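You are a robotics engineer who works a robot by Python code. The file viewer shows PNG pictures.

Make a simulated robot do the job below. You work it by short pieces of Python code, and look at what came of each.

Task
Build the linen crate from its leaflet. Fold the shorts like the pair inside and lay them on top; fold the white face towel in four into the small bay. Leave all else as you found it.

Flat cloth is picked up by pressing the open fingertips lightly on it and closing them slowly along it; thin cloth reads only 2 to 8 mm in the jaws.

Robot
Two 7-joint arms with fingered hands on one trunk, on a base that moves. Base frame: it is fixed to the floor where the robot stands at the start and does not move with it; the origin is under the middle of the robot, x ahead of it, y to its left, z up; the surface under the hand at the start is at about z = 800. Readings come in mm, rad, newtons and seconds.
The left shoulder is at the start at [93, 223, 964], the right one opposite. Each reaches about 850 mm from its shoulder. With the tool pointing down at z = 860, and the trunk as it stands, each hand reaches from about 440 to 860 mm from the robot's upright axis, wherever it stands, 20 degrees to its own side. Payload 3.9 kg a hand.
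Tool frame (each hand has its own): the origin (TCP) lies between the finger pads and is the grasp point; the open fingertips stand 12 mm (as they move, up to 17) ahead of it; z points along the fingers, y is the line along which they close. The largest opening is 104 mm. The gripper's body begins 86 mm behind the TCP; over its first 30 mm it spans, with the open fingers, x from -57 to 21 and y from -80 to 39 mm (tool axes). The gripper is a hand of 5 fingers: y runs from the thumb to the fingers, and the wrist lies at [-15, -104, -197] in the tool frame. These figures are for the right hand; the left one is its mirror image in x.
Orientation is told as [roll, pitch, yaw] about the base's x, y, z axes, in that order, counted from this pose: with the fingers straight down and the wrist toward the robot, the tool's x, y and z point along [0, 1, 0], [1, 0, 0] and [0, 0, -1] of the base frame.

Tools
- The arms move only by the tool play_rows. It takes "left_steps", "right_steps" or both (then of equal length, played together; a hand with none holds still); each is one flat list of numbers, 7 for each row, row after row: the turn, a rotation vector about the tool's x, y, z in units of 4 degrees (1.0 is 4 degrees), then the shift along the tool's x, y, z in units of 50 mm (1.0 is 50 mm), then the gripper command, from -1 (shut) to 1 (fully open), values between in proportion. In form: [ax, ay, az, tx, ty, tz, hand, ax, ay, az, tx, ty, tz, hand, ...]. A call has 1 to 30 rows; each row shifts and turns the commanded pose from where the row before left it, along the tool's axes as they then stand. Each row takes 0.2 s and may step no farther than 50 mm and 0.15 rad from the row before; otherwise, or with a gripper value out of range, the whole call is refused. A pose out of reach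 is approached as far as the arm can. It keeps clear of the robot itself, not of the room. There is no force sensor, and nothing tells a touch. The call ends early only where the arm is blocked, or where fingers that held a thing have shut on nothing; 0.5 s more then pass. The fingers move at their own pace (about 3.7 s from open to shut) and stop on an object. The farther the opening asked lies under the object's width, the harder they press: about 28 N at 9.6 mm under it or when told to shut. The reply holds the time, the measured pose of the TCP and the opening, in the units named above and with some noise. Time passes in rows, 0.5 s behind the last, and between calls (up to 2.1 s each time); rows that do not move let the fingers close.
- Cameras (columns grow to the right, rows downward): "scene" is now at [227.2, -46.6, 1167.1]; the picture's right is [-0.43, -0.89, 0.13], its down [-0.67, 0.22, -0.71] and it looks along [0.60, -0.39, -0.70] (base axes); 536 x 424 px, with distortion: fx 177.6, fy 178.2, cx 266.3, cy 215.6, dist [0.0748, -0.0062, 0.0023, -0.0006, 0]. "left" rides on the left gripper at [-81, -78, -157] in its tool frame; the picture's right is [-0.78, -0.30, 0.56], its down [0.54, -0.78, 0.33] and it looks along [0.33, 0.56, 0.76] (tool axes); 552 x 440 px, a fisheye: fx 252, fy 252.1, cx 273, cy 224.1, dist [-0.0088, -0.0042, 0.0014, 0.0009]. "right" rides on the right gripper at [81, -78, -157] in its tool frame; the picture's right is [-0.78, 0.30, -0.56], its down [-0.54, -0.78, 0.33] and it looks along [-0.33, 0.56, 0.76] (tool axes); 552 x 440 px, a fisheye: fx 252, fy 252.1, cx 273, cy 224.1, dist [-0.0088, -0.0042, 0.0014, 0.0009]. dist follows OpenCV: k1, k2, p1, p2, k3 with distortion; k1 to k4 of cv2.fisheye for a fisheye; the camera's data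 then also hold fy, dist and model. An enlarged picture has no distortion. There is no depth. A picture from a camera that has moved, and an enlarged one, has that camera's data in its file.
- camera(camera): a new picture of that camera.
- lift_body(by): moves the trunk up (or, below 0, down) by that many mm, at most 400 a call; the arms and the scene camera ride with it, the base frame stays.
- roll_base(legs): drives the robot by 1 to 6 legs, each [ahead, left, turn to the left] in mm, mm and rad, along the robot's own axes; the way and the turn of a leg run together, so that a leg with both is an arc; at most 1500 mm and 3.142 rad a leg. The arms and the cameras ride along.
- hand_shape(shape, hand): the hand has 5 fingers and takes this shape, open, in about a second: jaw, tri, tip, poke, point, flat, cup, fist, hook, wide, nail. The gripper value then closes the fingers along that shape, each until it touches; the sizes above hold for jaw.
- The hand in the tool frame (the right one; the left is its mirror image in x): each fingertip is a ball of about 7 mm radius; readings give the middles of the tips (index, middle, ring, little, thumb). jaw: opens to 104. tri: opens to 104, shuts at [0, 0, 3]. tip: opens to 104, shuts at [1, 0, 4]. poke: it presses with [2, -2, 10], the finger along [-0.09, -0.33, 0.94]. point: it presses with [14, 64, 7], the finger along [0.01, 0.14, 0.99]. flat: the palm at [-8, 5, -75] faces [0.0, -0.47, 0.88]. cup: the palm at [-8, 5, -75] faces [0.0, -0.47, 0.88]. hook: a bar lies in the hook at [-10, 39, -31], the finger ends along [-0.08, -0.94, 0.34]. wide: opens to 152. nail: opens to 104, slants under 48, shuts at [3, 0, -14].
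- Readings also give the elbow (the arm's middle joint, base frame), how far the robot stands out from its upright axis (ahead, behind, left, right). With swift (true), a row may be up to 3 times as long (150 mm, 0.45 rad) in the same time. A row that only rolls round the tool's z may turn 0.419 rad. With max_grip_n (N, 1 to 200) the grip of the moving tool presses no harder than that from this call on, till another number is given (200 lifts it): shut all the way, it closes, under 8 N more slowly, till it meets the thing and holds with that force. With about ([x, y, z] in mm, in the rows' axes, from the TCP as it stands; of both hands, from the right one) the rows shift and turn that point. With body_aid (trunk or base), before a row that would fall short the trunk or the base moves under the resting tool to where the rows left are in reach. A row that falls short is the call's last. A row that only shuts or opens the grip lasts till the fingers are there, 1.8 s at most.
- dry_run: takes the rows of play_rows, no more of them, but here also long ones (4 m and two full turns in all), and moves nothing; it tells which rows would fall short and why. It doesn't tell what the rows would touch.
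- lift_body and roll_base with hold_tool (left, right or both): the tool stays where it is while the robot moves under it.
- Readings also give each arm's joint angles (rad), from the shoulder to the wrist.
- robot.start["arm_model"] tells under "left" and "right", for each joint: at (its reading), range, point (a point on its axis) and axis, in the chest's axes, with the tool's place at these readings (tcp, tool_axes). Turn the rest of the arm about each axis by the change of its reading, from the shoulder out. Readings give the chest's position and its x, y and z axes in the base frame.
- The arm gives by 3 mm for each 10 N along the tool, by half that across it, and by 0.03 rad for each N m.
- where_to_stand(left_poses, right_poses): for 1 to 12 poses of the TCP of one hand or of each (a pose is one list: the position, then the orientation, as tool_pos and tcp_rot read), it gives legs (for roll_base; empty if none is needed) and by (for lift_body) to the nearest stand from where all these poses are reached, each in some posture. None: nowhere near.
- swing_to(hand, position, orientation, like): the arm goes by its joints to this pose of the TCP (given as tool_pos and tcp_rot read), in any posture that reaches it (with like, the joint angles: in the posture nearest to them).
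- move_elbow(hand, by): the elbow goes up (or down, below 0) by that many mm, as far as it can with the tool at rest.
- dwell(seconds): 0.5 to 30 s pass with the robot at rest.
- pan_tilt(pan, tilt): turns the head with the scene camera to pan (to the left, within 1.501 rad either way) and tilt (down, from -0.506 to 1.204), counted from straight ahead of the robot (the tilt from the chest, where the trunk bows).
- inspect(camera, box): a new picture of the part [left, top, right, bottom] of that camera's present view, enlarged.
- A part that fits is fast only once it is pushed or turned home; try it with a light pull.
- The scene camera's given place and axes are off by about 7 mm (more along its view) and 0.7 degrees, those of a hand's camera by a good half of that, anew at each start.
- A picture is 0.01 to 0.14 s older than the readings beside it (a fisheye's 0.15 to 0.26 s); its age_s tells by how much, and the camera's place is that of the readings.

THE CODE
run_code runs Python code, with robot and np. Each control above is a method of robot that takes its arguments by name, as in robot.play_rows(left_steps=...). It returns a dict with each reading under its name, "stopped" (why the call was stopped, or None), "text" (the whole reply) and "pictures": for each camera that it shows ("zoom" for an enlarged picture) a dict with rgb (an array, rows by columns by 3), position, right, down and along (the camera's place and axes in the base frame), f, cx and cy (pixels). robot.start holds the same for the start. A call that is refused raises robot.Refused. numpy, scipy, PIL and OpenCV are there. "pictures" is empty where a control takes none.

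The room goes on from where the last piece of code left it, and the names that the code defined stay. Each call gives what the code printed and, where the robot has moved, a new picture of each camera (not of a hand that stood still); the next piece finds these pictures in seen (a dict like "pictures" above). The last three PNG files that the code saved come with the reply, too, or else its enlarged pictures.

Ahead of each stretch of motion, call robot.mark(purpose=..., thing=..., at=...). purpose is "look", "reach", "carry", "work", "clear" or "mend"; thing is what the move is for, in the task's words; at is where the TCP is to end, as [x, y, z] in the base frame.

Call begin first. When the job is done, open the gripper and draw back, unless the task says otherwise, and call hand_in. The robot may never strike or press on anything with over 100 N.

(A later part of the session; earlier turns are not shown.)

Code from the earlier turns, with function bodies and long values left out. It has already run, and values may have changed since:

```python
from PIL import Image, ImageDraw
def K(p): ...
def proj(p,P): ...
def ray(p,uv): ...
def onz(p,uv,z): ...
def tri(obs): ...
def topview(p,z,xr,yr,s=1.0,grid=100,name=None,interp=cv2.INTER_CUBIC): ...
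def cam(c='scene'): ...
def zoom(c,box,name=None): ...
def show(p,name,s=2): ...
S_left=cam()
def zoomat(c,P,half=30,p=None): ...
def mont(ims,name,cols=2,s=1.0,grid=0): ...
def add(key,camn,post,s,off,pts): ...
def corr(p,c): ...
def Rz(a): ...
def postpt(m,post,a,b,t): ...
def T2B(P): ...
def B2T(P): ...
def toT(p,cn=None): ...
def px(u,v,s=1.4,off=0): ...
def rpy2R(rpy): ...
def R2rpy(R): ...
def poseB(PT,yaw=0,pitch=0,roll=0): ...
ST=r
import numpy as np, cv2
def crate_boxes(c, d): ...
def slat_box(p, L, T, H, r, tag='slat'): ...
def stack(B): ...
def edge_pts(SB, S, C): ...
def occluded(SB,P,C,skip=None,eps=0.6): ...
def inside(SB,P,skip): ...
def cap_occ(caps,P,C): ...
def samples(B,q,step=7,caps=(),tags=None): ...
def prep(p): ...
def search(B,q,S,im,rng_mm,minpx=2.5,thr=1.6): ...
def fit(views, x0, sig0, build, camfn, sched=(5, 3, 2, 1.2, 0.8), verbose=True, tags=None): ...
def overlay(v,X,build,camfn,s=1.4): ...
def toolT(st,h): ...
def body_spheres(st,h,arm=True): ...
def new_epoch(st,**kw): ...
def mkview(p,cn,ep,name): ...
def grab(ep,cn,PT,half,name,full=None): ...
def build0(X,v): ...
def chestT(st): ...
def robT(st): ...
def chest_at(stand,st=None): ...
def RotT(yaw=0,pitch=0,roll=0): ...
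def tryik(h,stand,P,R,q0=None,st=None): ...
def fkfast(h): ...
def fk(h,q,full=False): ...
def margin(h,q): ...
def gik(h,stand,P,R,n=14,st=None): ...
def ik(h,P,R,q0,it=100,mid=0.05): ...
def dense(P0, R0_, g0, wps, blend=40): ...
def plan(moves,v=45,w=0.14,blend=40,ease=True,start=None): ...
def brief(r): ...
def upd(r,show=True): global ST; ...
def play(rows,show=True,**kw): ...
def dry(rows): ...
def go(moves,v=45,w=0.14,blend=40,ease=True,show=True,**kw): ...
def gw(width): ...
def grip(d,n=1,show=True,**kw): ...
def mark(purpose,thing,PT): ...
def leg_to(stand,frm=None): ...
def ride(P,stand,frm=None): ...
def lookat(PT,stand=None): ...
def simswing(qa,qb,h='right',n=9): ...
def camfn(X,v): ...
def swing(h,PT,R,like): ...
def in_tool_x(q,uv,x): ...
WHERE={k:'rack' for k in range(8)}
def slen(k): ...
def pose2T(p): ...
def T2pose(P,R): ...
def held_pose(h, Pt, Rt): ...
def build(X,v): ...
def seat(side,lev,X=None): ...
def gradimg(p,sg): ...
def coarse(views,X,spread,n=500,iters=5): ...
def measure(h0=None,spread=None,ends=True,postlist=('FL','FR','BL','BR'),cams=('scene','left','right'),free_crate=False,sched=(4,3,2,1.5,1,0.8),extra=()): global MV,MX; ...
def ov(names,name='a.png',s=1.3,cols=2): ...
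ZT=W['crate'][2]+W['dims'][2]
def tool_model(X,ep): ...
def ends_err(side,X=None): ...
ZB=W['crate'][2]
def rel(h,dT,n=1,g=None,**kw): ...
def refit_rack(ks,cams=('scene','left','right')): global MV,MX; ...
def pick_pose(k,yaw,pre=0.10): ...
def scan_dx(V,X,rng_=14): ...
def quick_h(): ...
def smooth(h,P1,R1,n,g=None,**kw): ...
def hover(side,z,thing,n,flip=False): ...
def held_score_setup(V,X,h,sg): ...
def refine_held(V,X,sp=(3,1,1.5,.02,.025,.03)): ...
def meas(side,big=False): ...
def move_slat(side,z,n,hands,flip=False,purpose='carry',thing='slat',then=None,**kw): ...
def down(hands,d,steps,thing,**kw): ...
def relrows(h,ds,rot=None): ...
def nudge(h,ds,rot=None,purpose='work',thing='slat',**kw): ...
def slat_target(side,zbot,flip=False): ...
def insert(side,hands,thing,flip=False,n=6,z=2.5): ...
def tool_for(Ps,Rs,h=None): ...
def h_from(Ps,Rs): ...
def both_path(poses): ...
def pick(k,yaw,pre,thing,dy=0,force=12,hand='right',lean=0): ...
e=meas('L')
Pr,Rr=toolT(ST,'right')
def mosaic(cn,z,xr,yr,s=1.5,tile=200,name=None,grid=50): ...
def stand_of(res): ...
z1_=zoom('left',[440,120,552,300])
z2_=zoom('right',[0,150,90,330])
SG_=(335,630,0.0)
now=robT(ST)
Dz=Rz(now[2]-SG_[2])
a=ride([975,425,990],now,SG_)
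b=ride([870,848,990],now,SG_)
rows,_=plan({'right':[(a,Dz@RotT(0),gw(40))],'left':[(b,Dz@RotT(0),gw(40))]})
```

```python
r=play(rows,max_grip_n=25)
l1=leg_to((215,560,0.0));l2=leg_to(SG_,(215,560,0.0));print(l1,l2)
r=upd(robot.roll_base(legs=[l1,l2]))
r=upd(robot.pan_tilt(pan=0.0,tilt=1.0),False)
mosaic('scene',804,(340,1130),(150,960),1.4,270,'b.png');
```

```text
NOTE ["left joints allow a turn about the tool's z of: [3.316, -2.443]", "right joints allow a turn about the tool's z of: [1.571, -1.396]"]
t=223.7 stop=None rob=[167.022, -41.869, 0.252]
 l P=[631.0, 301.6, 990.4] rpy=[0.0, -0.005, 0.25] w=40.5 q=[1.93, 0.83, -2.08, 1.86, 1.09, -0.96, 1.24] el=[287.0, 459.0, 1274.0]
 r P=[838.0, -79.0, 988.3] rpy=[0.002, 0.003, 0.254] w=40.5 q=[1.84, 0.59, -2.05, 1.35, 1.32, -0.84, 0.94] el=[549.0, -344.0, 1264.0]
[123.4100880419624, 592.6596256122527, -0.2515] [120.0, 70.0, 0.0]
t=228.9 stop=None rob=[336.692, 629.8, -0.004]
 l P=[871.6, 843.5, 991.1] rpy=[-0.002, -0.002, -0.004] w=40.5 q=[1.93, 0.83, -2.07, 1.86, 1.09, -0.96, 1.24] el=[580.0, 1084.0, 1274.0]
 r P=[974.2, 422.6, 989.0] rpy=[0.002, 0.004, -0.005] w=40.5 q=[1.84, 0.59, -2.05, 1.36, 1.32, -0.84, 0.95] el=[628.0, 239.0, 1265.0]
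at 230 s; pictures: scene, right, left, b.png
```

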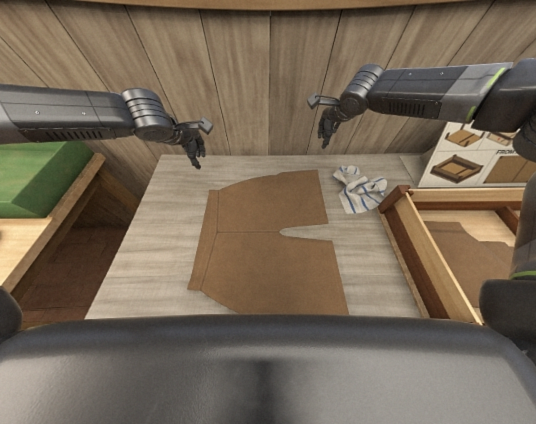

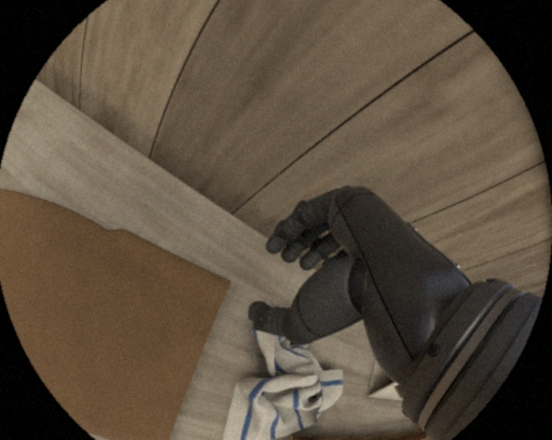

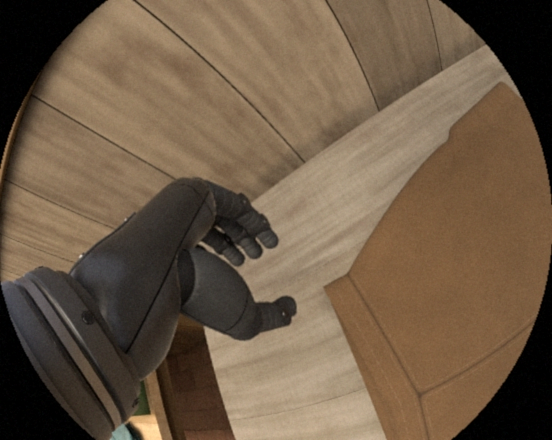

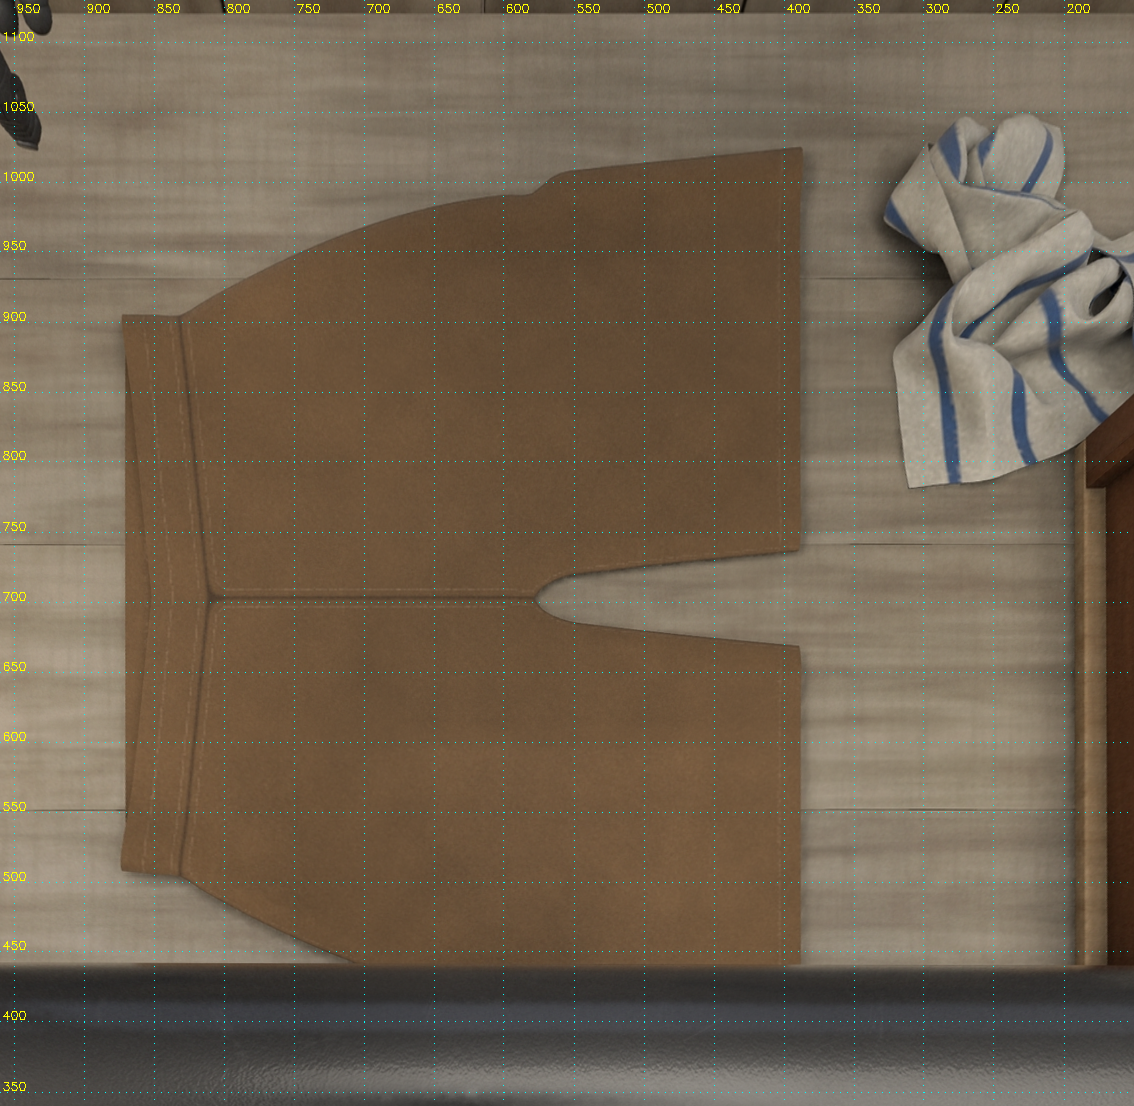

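```python
mark('reach','far leg of the shorts',[997,422,813])
r=go({'right':[([997,422,850],RotT(0)),([997,422,822],),([997,422,812.5],)],'left':[([881,842,850],RotT(0)),([881,842,822],),([881,842,812.5],)]},v=[40,18,6],blend=[20,0])
print(r['right_fingertips'])
za=zoomat('right',T2B([997,422,805]),55);zb=zoomat('left',T2B([881,842,805]),55);mont([za,zb],'a.png',s=1.3)
```

```text
NOTE ["left joints allow a turn about the tool's z of: [0.524, -2.443]", "right joints allow a turn about the tool's z of: [1.047, -0.175]"]
t=232.1 stop=None rob=[336.599, 629.765, -0.004]
 l P=[880.8, 841.7, 813.7] rpy=[-0.002, -0.002, -0.005] w=40.5 q=[1.52, 0.71, -2.11, 1.63, 0.67, -0.76, 1.49] el=[614.0, 1054.0, 1178.0]
 r P=[997.5, 422.0, 813.7] rpy=[0.002, -0.002, -0.003] w=40.5 q=[1.47, 0.43, -2.08, 1.01, 1.17, -0.56, 1.0] el=[654.0, 287.0, 1160.0]
[[6.2, 27.1, 4.0], [-11.6, 28.6, 3.9], [-28.1, 28.4, -0.1], [-41.4, 29.9, -12.0], [-0.3, -27.8, 3.2]]
at 232 s; pictures: scene, right, left, a.png
```

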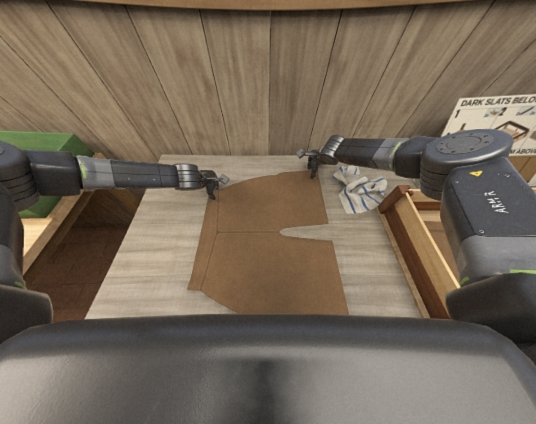

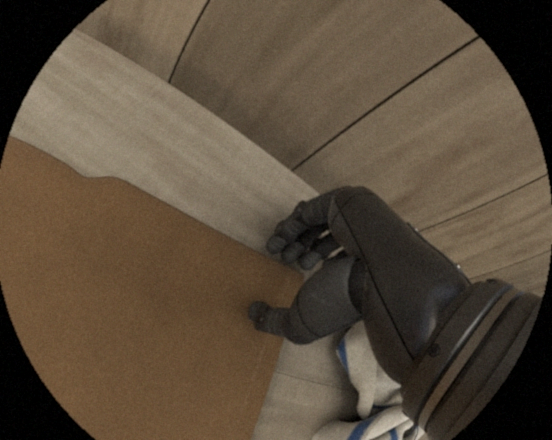

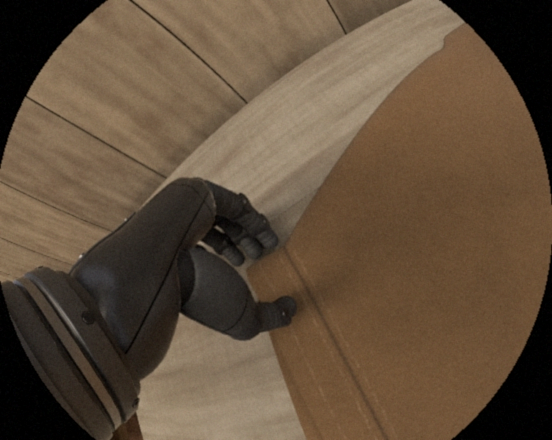

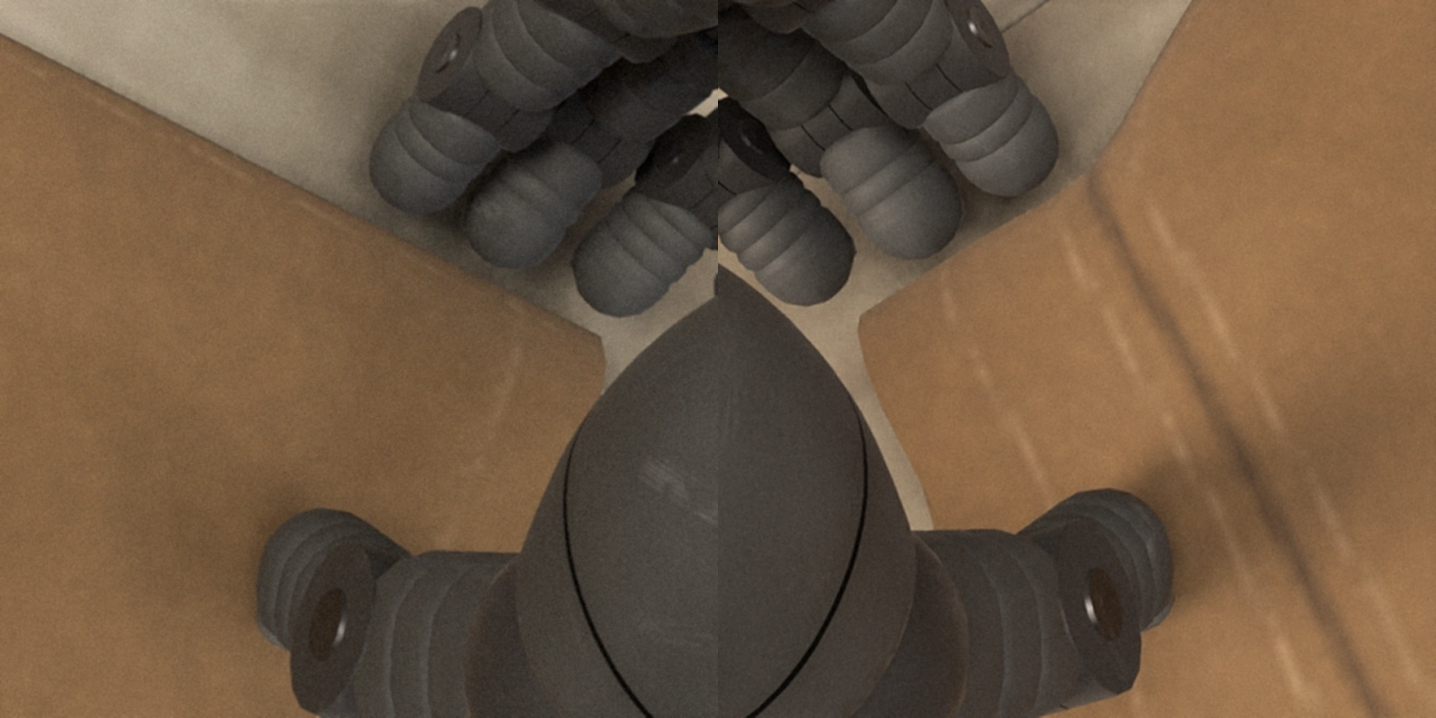

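```python
def pinch(shifts,w0,thing,n=8):
    rows={}
    for h,d in shifts.items():
        P,R=toolT(ST,h);rows[h]=np.array([[0,0,0]+list(R.T@np.array(d,float)/50/n)+[gw(w0*(1-(i+1)/n))] for i in range(n)]+[[0,0,0,0,0,0,-1]])
    h=list(shifts)[0];mark('work',thing,toolT(ST,h)[0]+shifts[h])
    r=play(rows,False);print(r['time'],r['stopped'],[(h,r[h+'_width'],toolT(r,h)[0].round(1).tolist(),r[h+'_fingertips']) for h in shifts]);return r
def hz(name='a.png',half=70,s=1.2):
    mont([zoomat(h,T2B(toolT(ST,h)[0]+[0,0,-10]),half) for h in('left','right')],name,s=s)
pinch({'right':[-17,0,0],'left':[-17,0,0]},40,'far leg of the shorts')
hz()
```

```text
NOTE ["left joints allow a turn about the tool's z of: [0.524, -2.618]", "right joints allow a turn about the tool's z of: [1.222, -0.175]"]
234.3 None [('right', 4.8, [980.3, 422.3, 813.5], [[7.1, 10.4, 4.3], [-10.4, 8.0, 3.4], [-27.0, 4.7, 0.2], [-41.6, 6.9, -11.6], [1.6, -3.8, 1.2]]), ('left', 7.8, [863.6, 842.0, 813.1], [[-5.6, 13.5, 4.0], [10.9, 9.4, 3.1], [27.1, 7.2, -0.2], [42.4, 9.0, -11.8], [-4.1, 1.3, -2.1]])]
at 235 s; pictures: scene, right, left, a.png
```

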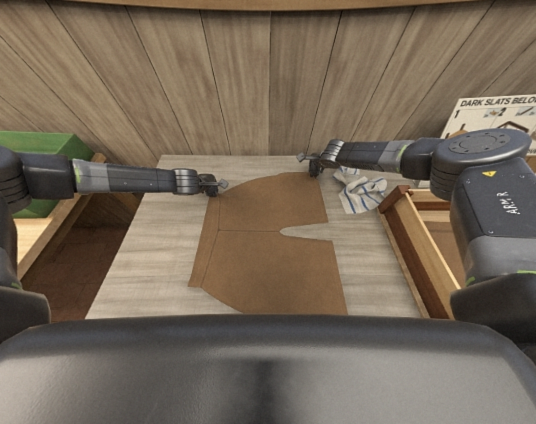

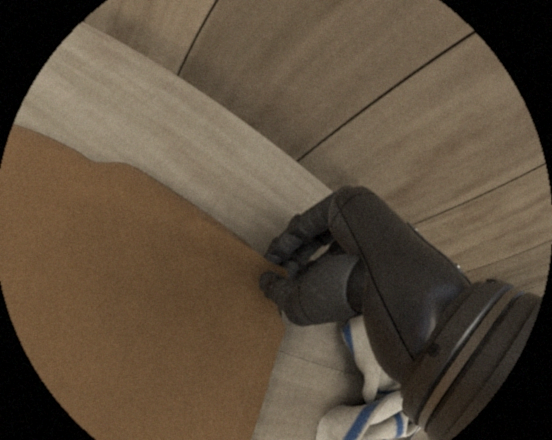

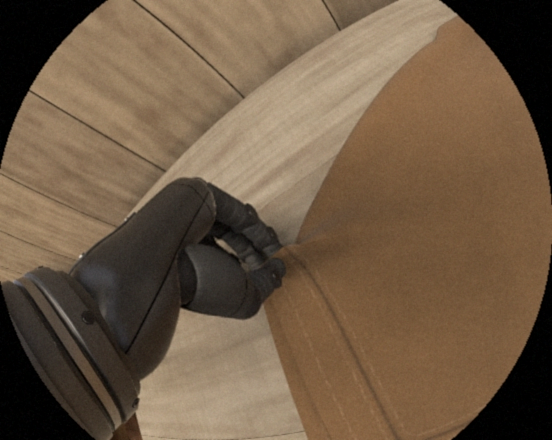

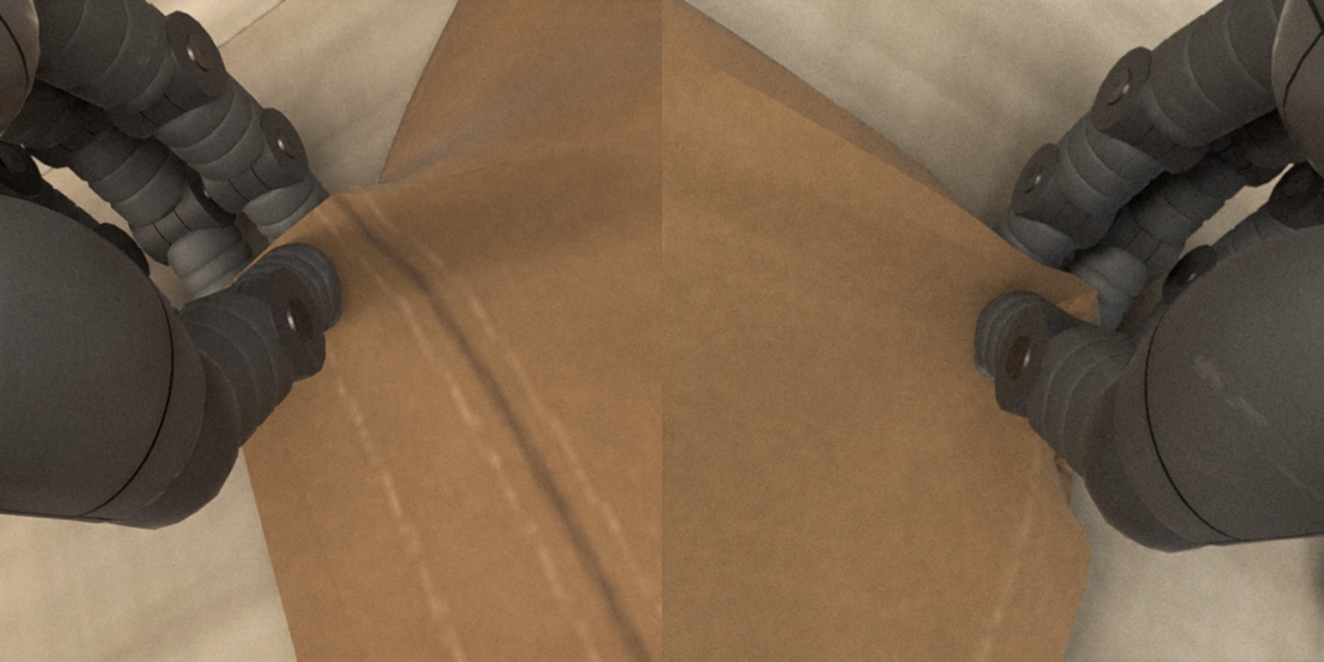

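```python
mark('work','shorts, leg on leg',[850,425,985])
r=go({'right':[([950,423,895],),([850,425,985],)],'left':[([852,842,850],),([835,841,880],)]},v=28,blend=40)
print(r['left_fingertips'],r['right_fingertips'])
z=zoom('scene',[170,130,380,296]);show(z,'a.png',2)
```

```text
NOTE ["left joints allow a turn about the tool's z of: [0.524, -2.094]", "right joints allow a turn about the tool's z of: [2.269, -3.491]"]
t=237.2 stop=None rob=[336.599, 629.765, -0.004]
 l P=[835.0, 840.5, 879.2] rpy=[-0.0, -0.002, -0.006] w=6.5 q=[1.69, 0.84, -2.12, 1.92, 0.72, -0.91, 1.5] el=[588.0, 1086.0, 1216.0]
 r P=[849.9, 424.6, 984.0] rpy=[0.002, -0.002, -0.003] w=0.0 q=[1.94, 0.84, -2.09, 1.93, 1.04, -0.98, 1.32] el=[574.0, 175.0, 1274.0]
[[-5.6, 13.5, 4.0], [11.5, 8.1, 3.1], [26.8, 4.9, -0.2], [43.2, 7.4, -12.4], [-4.1, 1.3, -2.1]] [[7.8, 10.6, 5.7], [-12.1, 4.2, 2.7], [-27.6, 1.3, 0.0], [-43.1, 3.1, -11.6], [2.1, -1.9, 0.7]]
at 237 s; pictures: scene, right, left, a.png
```

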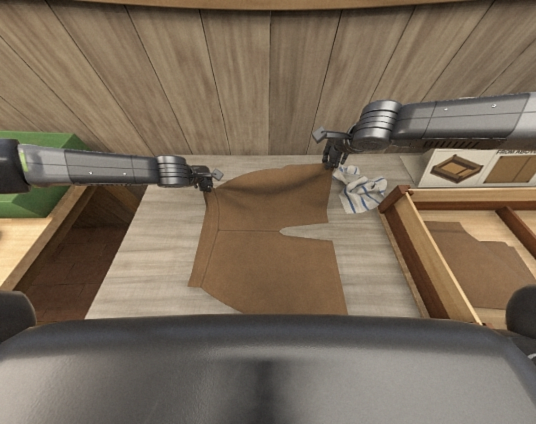

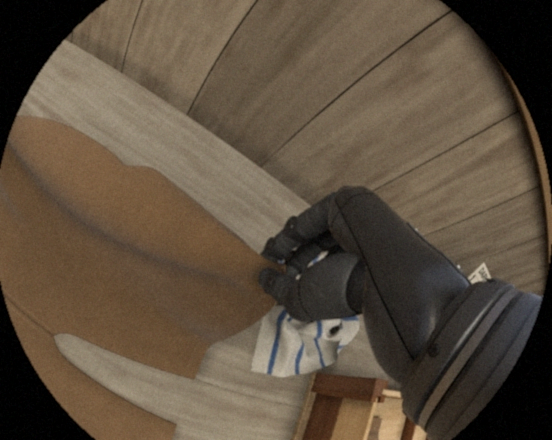

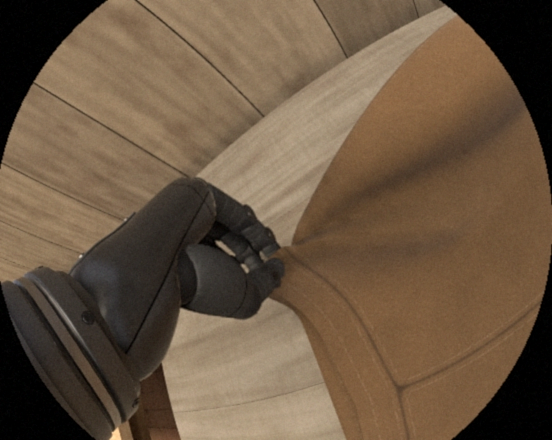

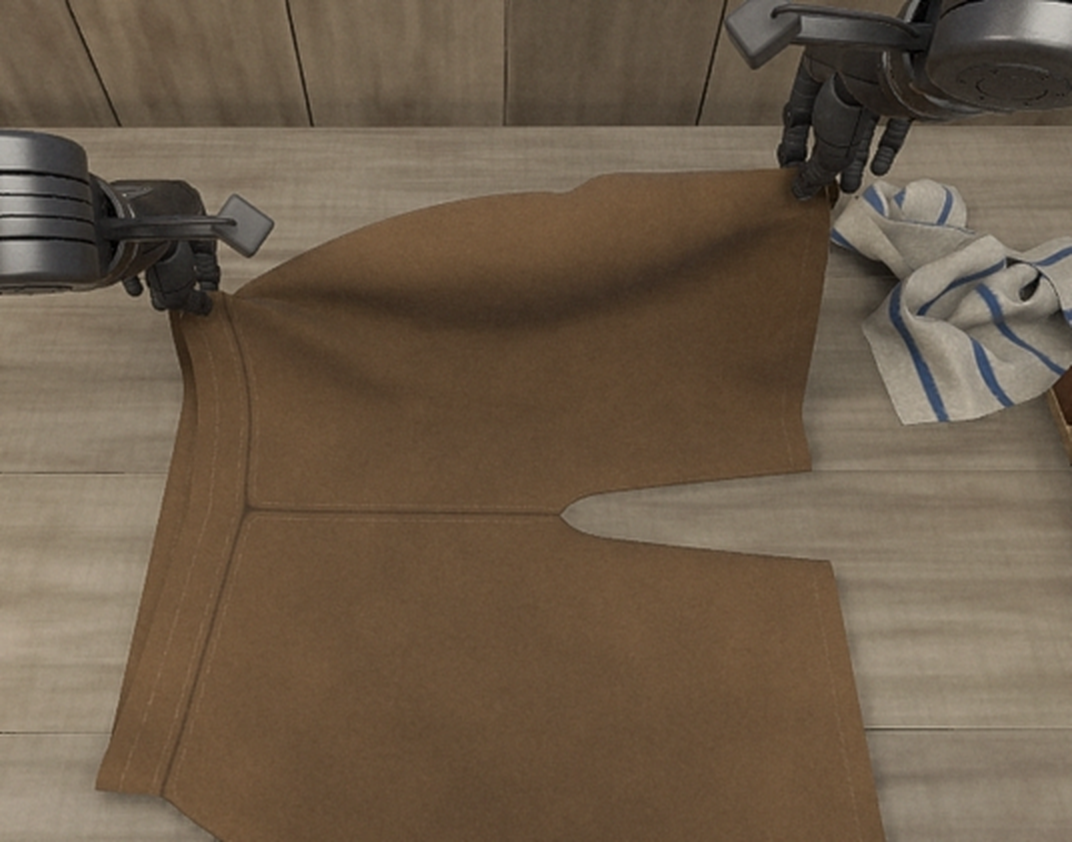

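```python
mark('work','shorts, leg on leg',[575,425,985])
r=upd(robot.roll_base(legs=[[-275,0,0]]))
z=zoom('scene',[170,130,380,296]);show(z,'a.png',2)
```

```text
t=240.4 stop=None rob=[61.604, 631.472, 0.002]
 l P=[560.5, 841.8, 879.4] rpy=[0.0, 0.002, 0.003] w=6.5 q=[1.69, 0.83, -2.12, 1.92, 0.73, -0.92, 1.5] el=[314.0, 1086.0, 1216.0]
 r P=[575.7, 426.1, 983.6] rpy=[0.002, 0.0, -0.0] w=0.0 q=[1.94, 0.84, -2.09, 1.93, 1.04, -0.98, 1.31] el=[299.0, 177.0, 1274.0]
at 241 s; pictures: scene, right, left, a.png
```

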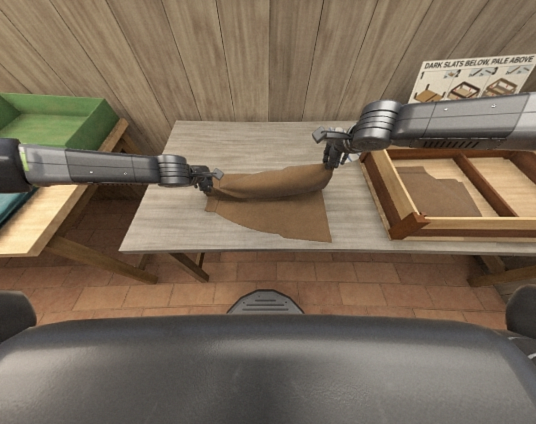

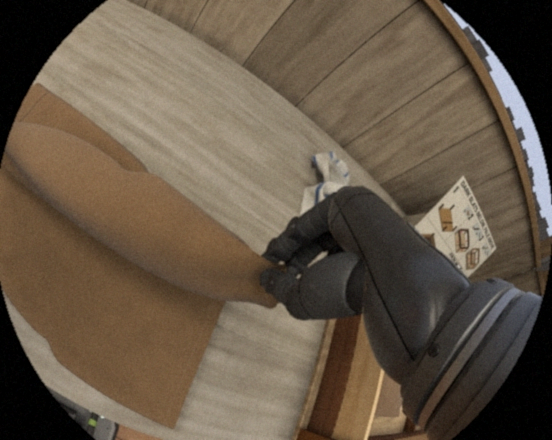

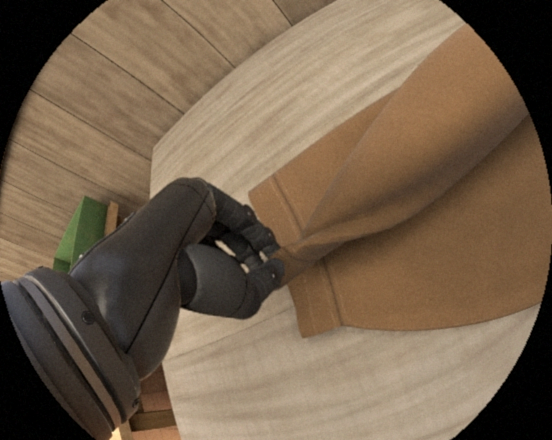

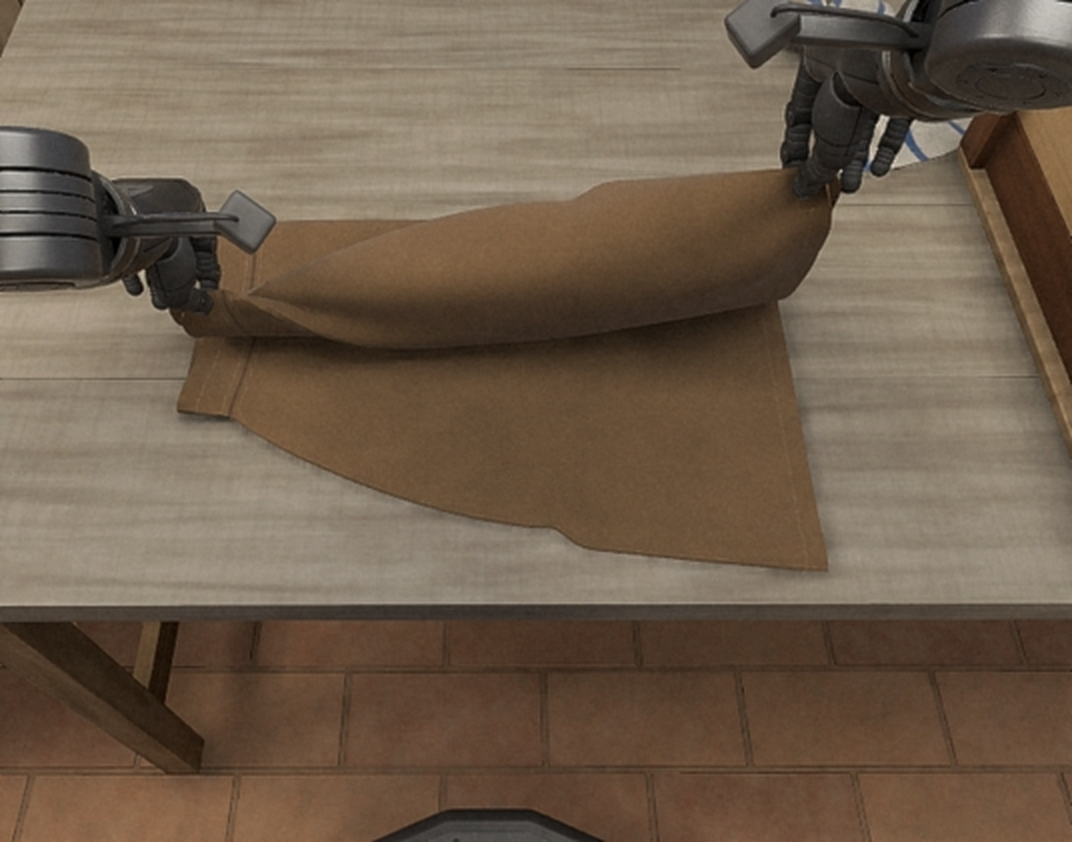

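```python
now=robT(ST)
for h,P,pit in [('right',[490,425,925],-0.7),('right',[440,424,835],-0.8),('left',[548,842,832],-0.75)]:
    q,ep,er,el,w=tryik(h,now,P,RotT(0,pit),ST[h+'_joint angles']);print(h,P,q,round(ep,1),el.round(),w.round())
rows,_=plan({'right':[([490,425,925],RotT(0,-0.7)),([442,424,838],RotT(0,-0.8))],'left':[([552,842,862],RotT(0,-0.7)),([548,842,834],RotT(0,-0.75))]},v=35,blend=40)
dry(rows)
```

```text
right [490, 425, 925] [ 0.76  1.09 -1.49  2.34 -0.57 -1.27  1.71] 0.0 [ 192.  130. 1081.] [ 247. -222. -191.]
right [440, 424, 835] [ 0.38  1.   -1.46  2.13 -1.06 -1.28  1.93] 0.0 [ 146.  146. 1025.] [ 193. -223. -303.]
left [548, 842, 832] [ 0.6   0.9  -1.41  1.92 -0.79 -1.09  1.88] 0.0 [ 204. 1102. 1023.] [ 302.  225. -293.]
DRY 10 every row is in reach
left fingertips at the last pose, as now bent (base frame): [[816.0, 590.0, 841.0], [818.0, 607.0, 838.0], [819.0, 624.0, 837.0], [818.0, 641.0, 848.0], [804.0, 596.0, 836.0]]
right fingertips at the last pose, as now bent (base frame): [[574.0, 247.0, 842.0], [562.0, 232.0, 839.0], [552.0, 220.0, 838.0], [540.0, 207.0, 848.0], [562.0, 247.0, 837.0]]
at 241 s; pictures: scene
```

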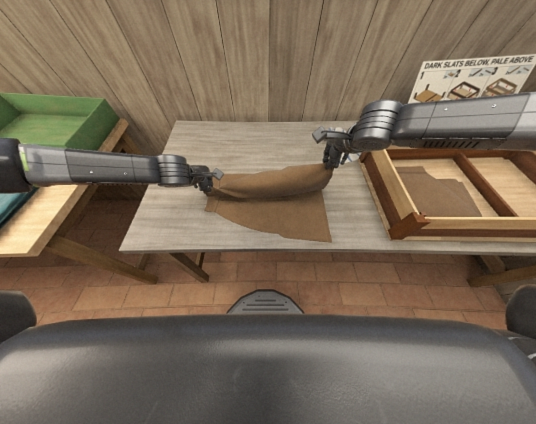

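```python
mark('work','shorts, leg on leg',[442,424,838])
r=play(rows);print(r['left_fingertips'],r['right_fingertips'])
z=zoom('scene',[190,150,360,285]);show(z,'a.png',2)
```

```text
NOTE ["left joints allow a turn about the tool's z of: [5.411, -3.142]", "right joints allow a turn about the tool's z of: [2.793, -1.745]"]
t=244.3 stop=None rob=[61.604, 631.472, 0.002]
 l P=[548.5, 841.4, 834.7] rpy=[-0.005, -0.747, 0.001] w=5.0 q=[1.16, 0.84, -2.12, 1.93, -0.65, -1.34, 2.19] el=[286.0, 1088.0, 1099.0]
 r P=[442.4, 423.7, 838.0] rpy=[0.004, -0.803, -0.004] w=0.0 q=[0.96, 0.92, -2.15, 2.14, -0.91, -1.59, 2.12] el=[241.0, 158.0, 1071.0]
[[-7.0, 12.5, 5.1], [10.9, 7.6, 3.0], [26.8, 4.9, -0.2], [43.4, 6.2, -12.4], [-4.0, 0.2, -1.2]] [[5.7, 10.7, 5.0], [-12.1, 4.2, 2.7], [-27.0, -0.4, 0.5], [-43.3, 1.8, -11.8], [0.8, -0.9, 1.9]]
at 244 s; pictures: scene, right, left, a.png
```

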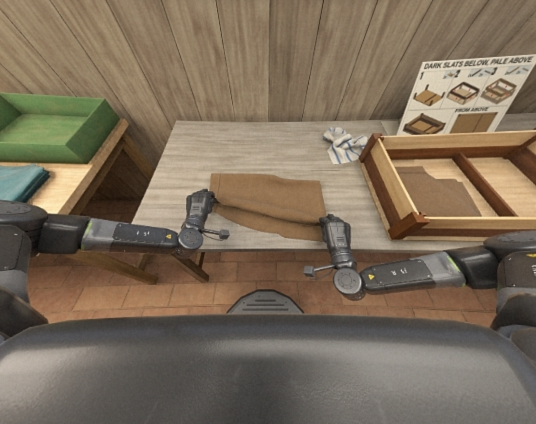

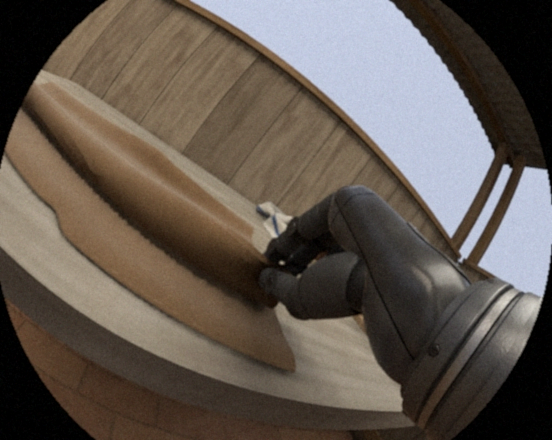

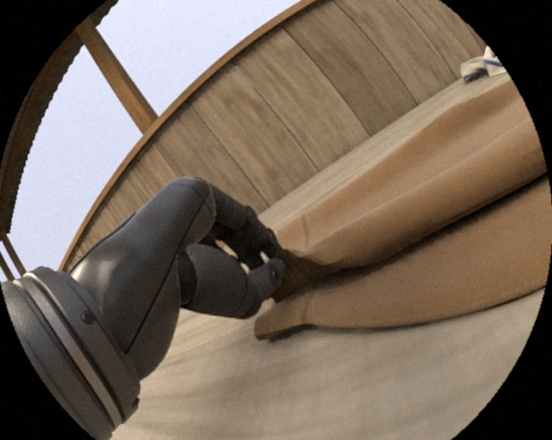

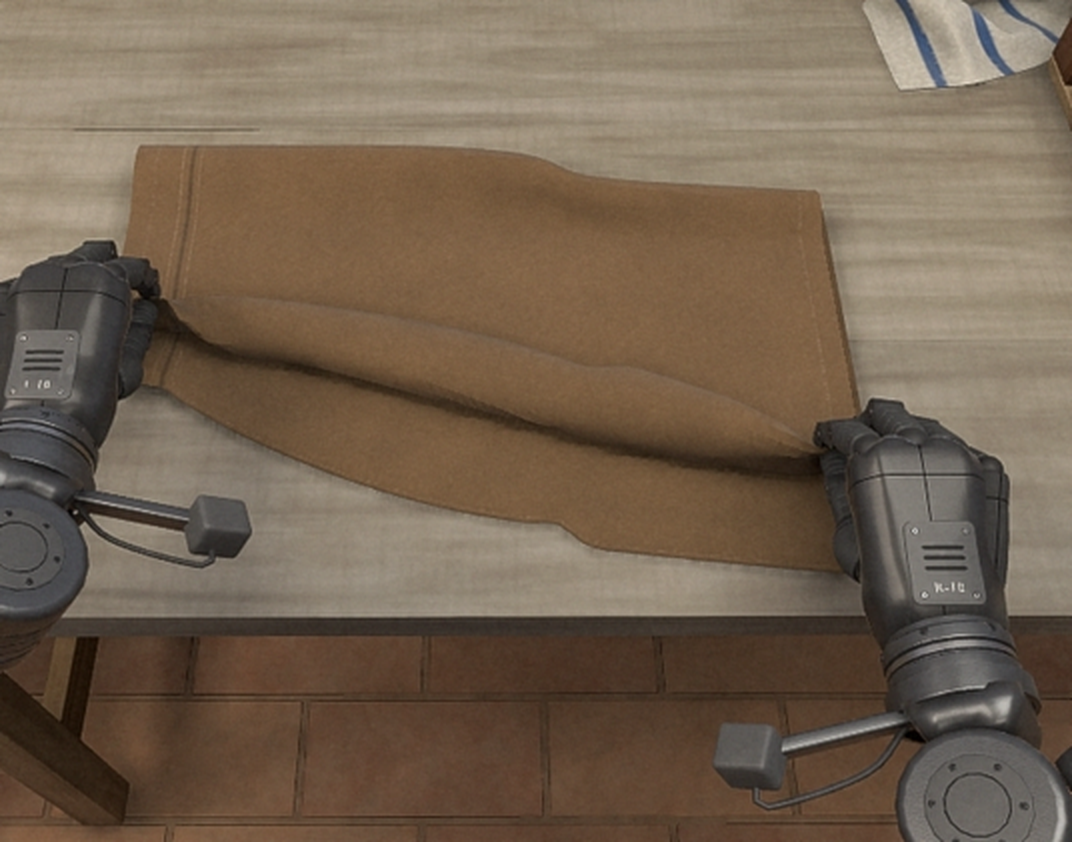

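```python
mosaic('scene',808,(340,780),(300,940),1.7,230,'b.png');
```

```text
at 244 s; pictures: b.png
```

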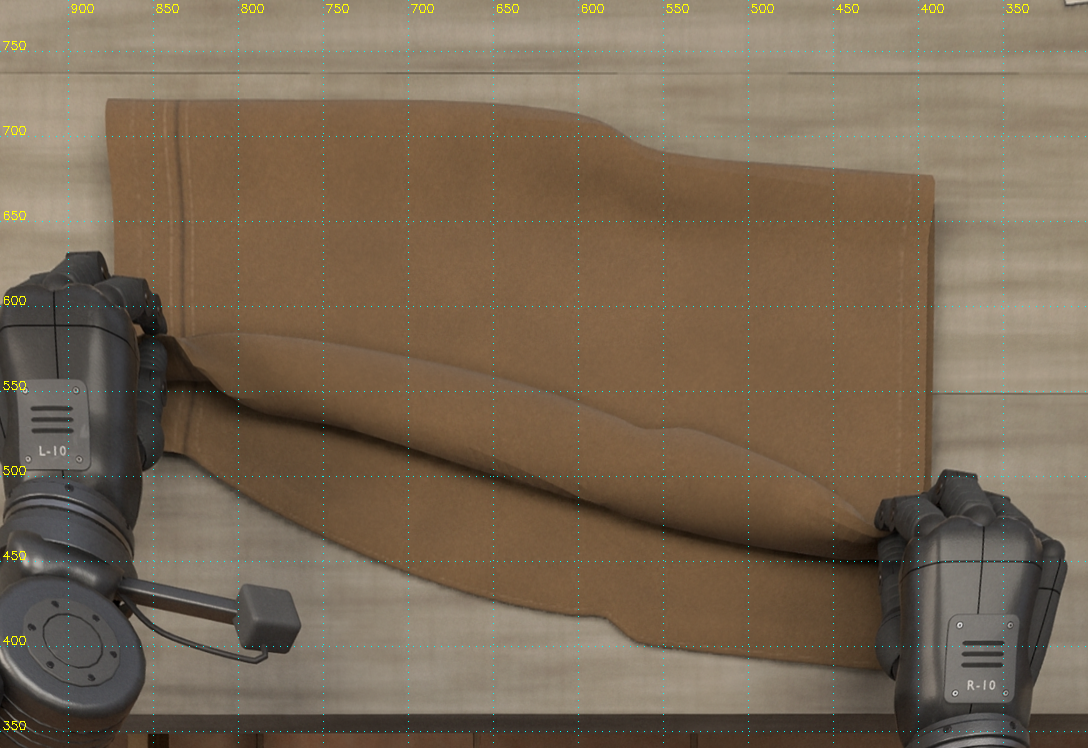

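```python
Pr,Rr=toolT(ST,'right');Pl,Rl=toolT(ST,'left')
mark('work','shorts, leg on leg',Pr+[-8,0,-8])
go({'right':[(Pr+[-8,0,-8],)],'left':[(Pl+[-8,0,-5],)]},v=8,show=False)
mark('clear','shorts',Pr+[-50,-10,70])
grip({'right':gw(35),'left':gw(35)},show=False)
r=go({'right':[(Pr+[-45,0,-5],),(Pr+[-55,-15,70],RotT(0,-0.6))],'left':[(Pl+[-45,0,0],),(Pl+[-55,15,70],RotT(0,-0.6))]},v=25,blend=15)
mosaic('scene',808,(340,780),(300,940),1.7,230,'b.png');
```

```text
NOTE ["left joints allow a turn about the tool's z of: [5.411, -2.967]", "right joints allow a turn about the tool's z of: [2.793, -1.745]"]
NOTE ["left joints allow a turn about the tool's z of: [5.411, -2.967]", "right joints allow a turn about the tool's z of: [2.793, -1.745]"]
NOTE ['right hand out of reach, approached as far as the arm can: row 7 (row 7: joint 4 at its end (1 is at the shoulder); short by 7.0 mm and 0.017 rad)', "left joints allow a turn about the tool's z of: [1.222, -1.222]", "right joints allow a turn about the tool's z of: [1.92, -1.047]"]
t=248.6 stop=None rob=[61.604, 631.472, 0.002]
 l P=[492.6, 855.1, 904.6] rpy=[0.002, -0.604, 0.003] w=35.1 q=[1.34, 1.06, -2.13, 2.31, -0.43, -1.33, 1.97] el=[247.0, 1133.0, 1150.0]
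 r P=[389.8, 410.8, 898.5] rpy=[-0.0, -0.621, -0.0] w=35.5 q=[0.96, 1.17, -2.06, 2.51, -0.76, -1.5, 1.89] el=[188.0, 114.0, 1112.0]
at 249 s; pictures: scene, right, left, b.png
```

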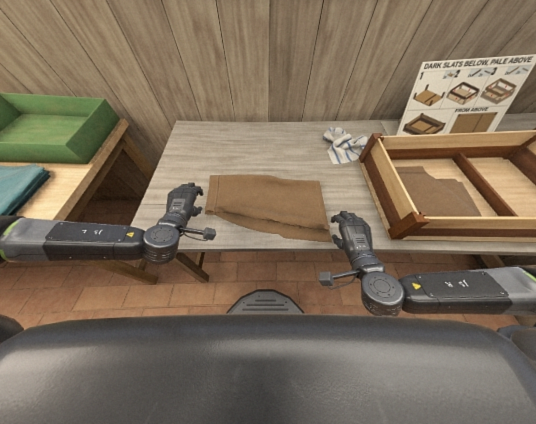

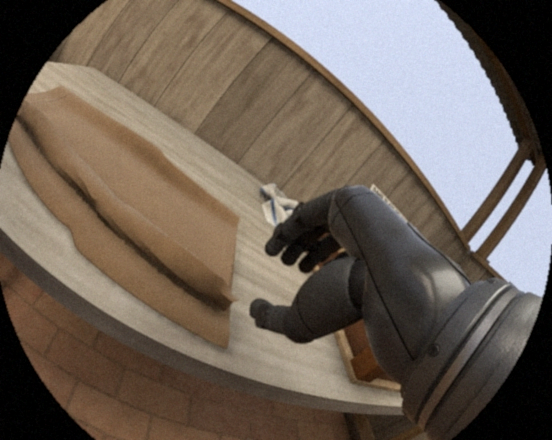

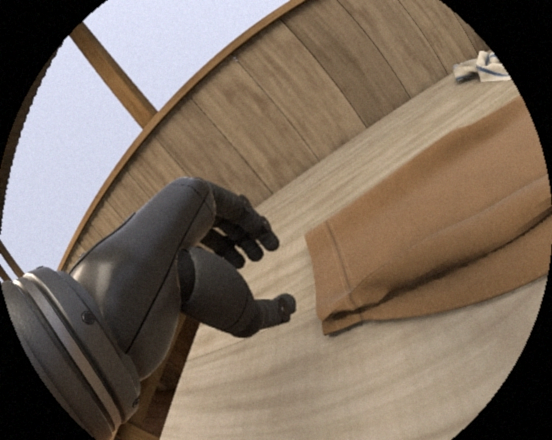

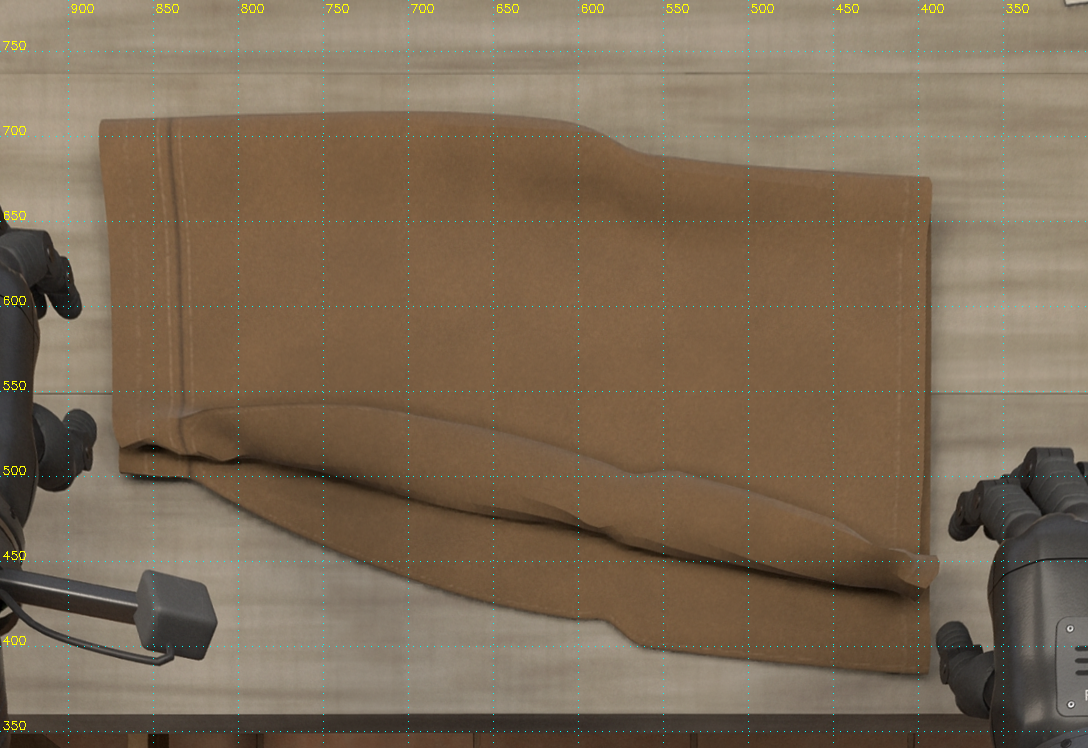

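```python
za=zoom('right',[130,220,270,360]);zb=zoom('left',[290,210,430,350]);zc=zoom('right',[10,100,170,260]);zd=zoomat('scene',T2B([470,440,810]),26)
mont([za,zb,zc,zd],'a.png',s=1.35)
```

```text
at 249 s; pictures: a.png
```

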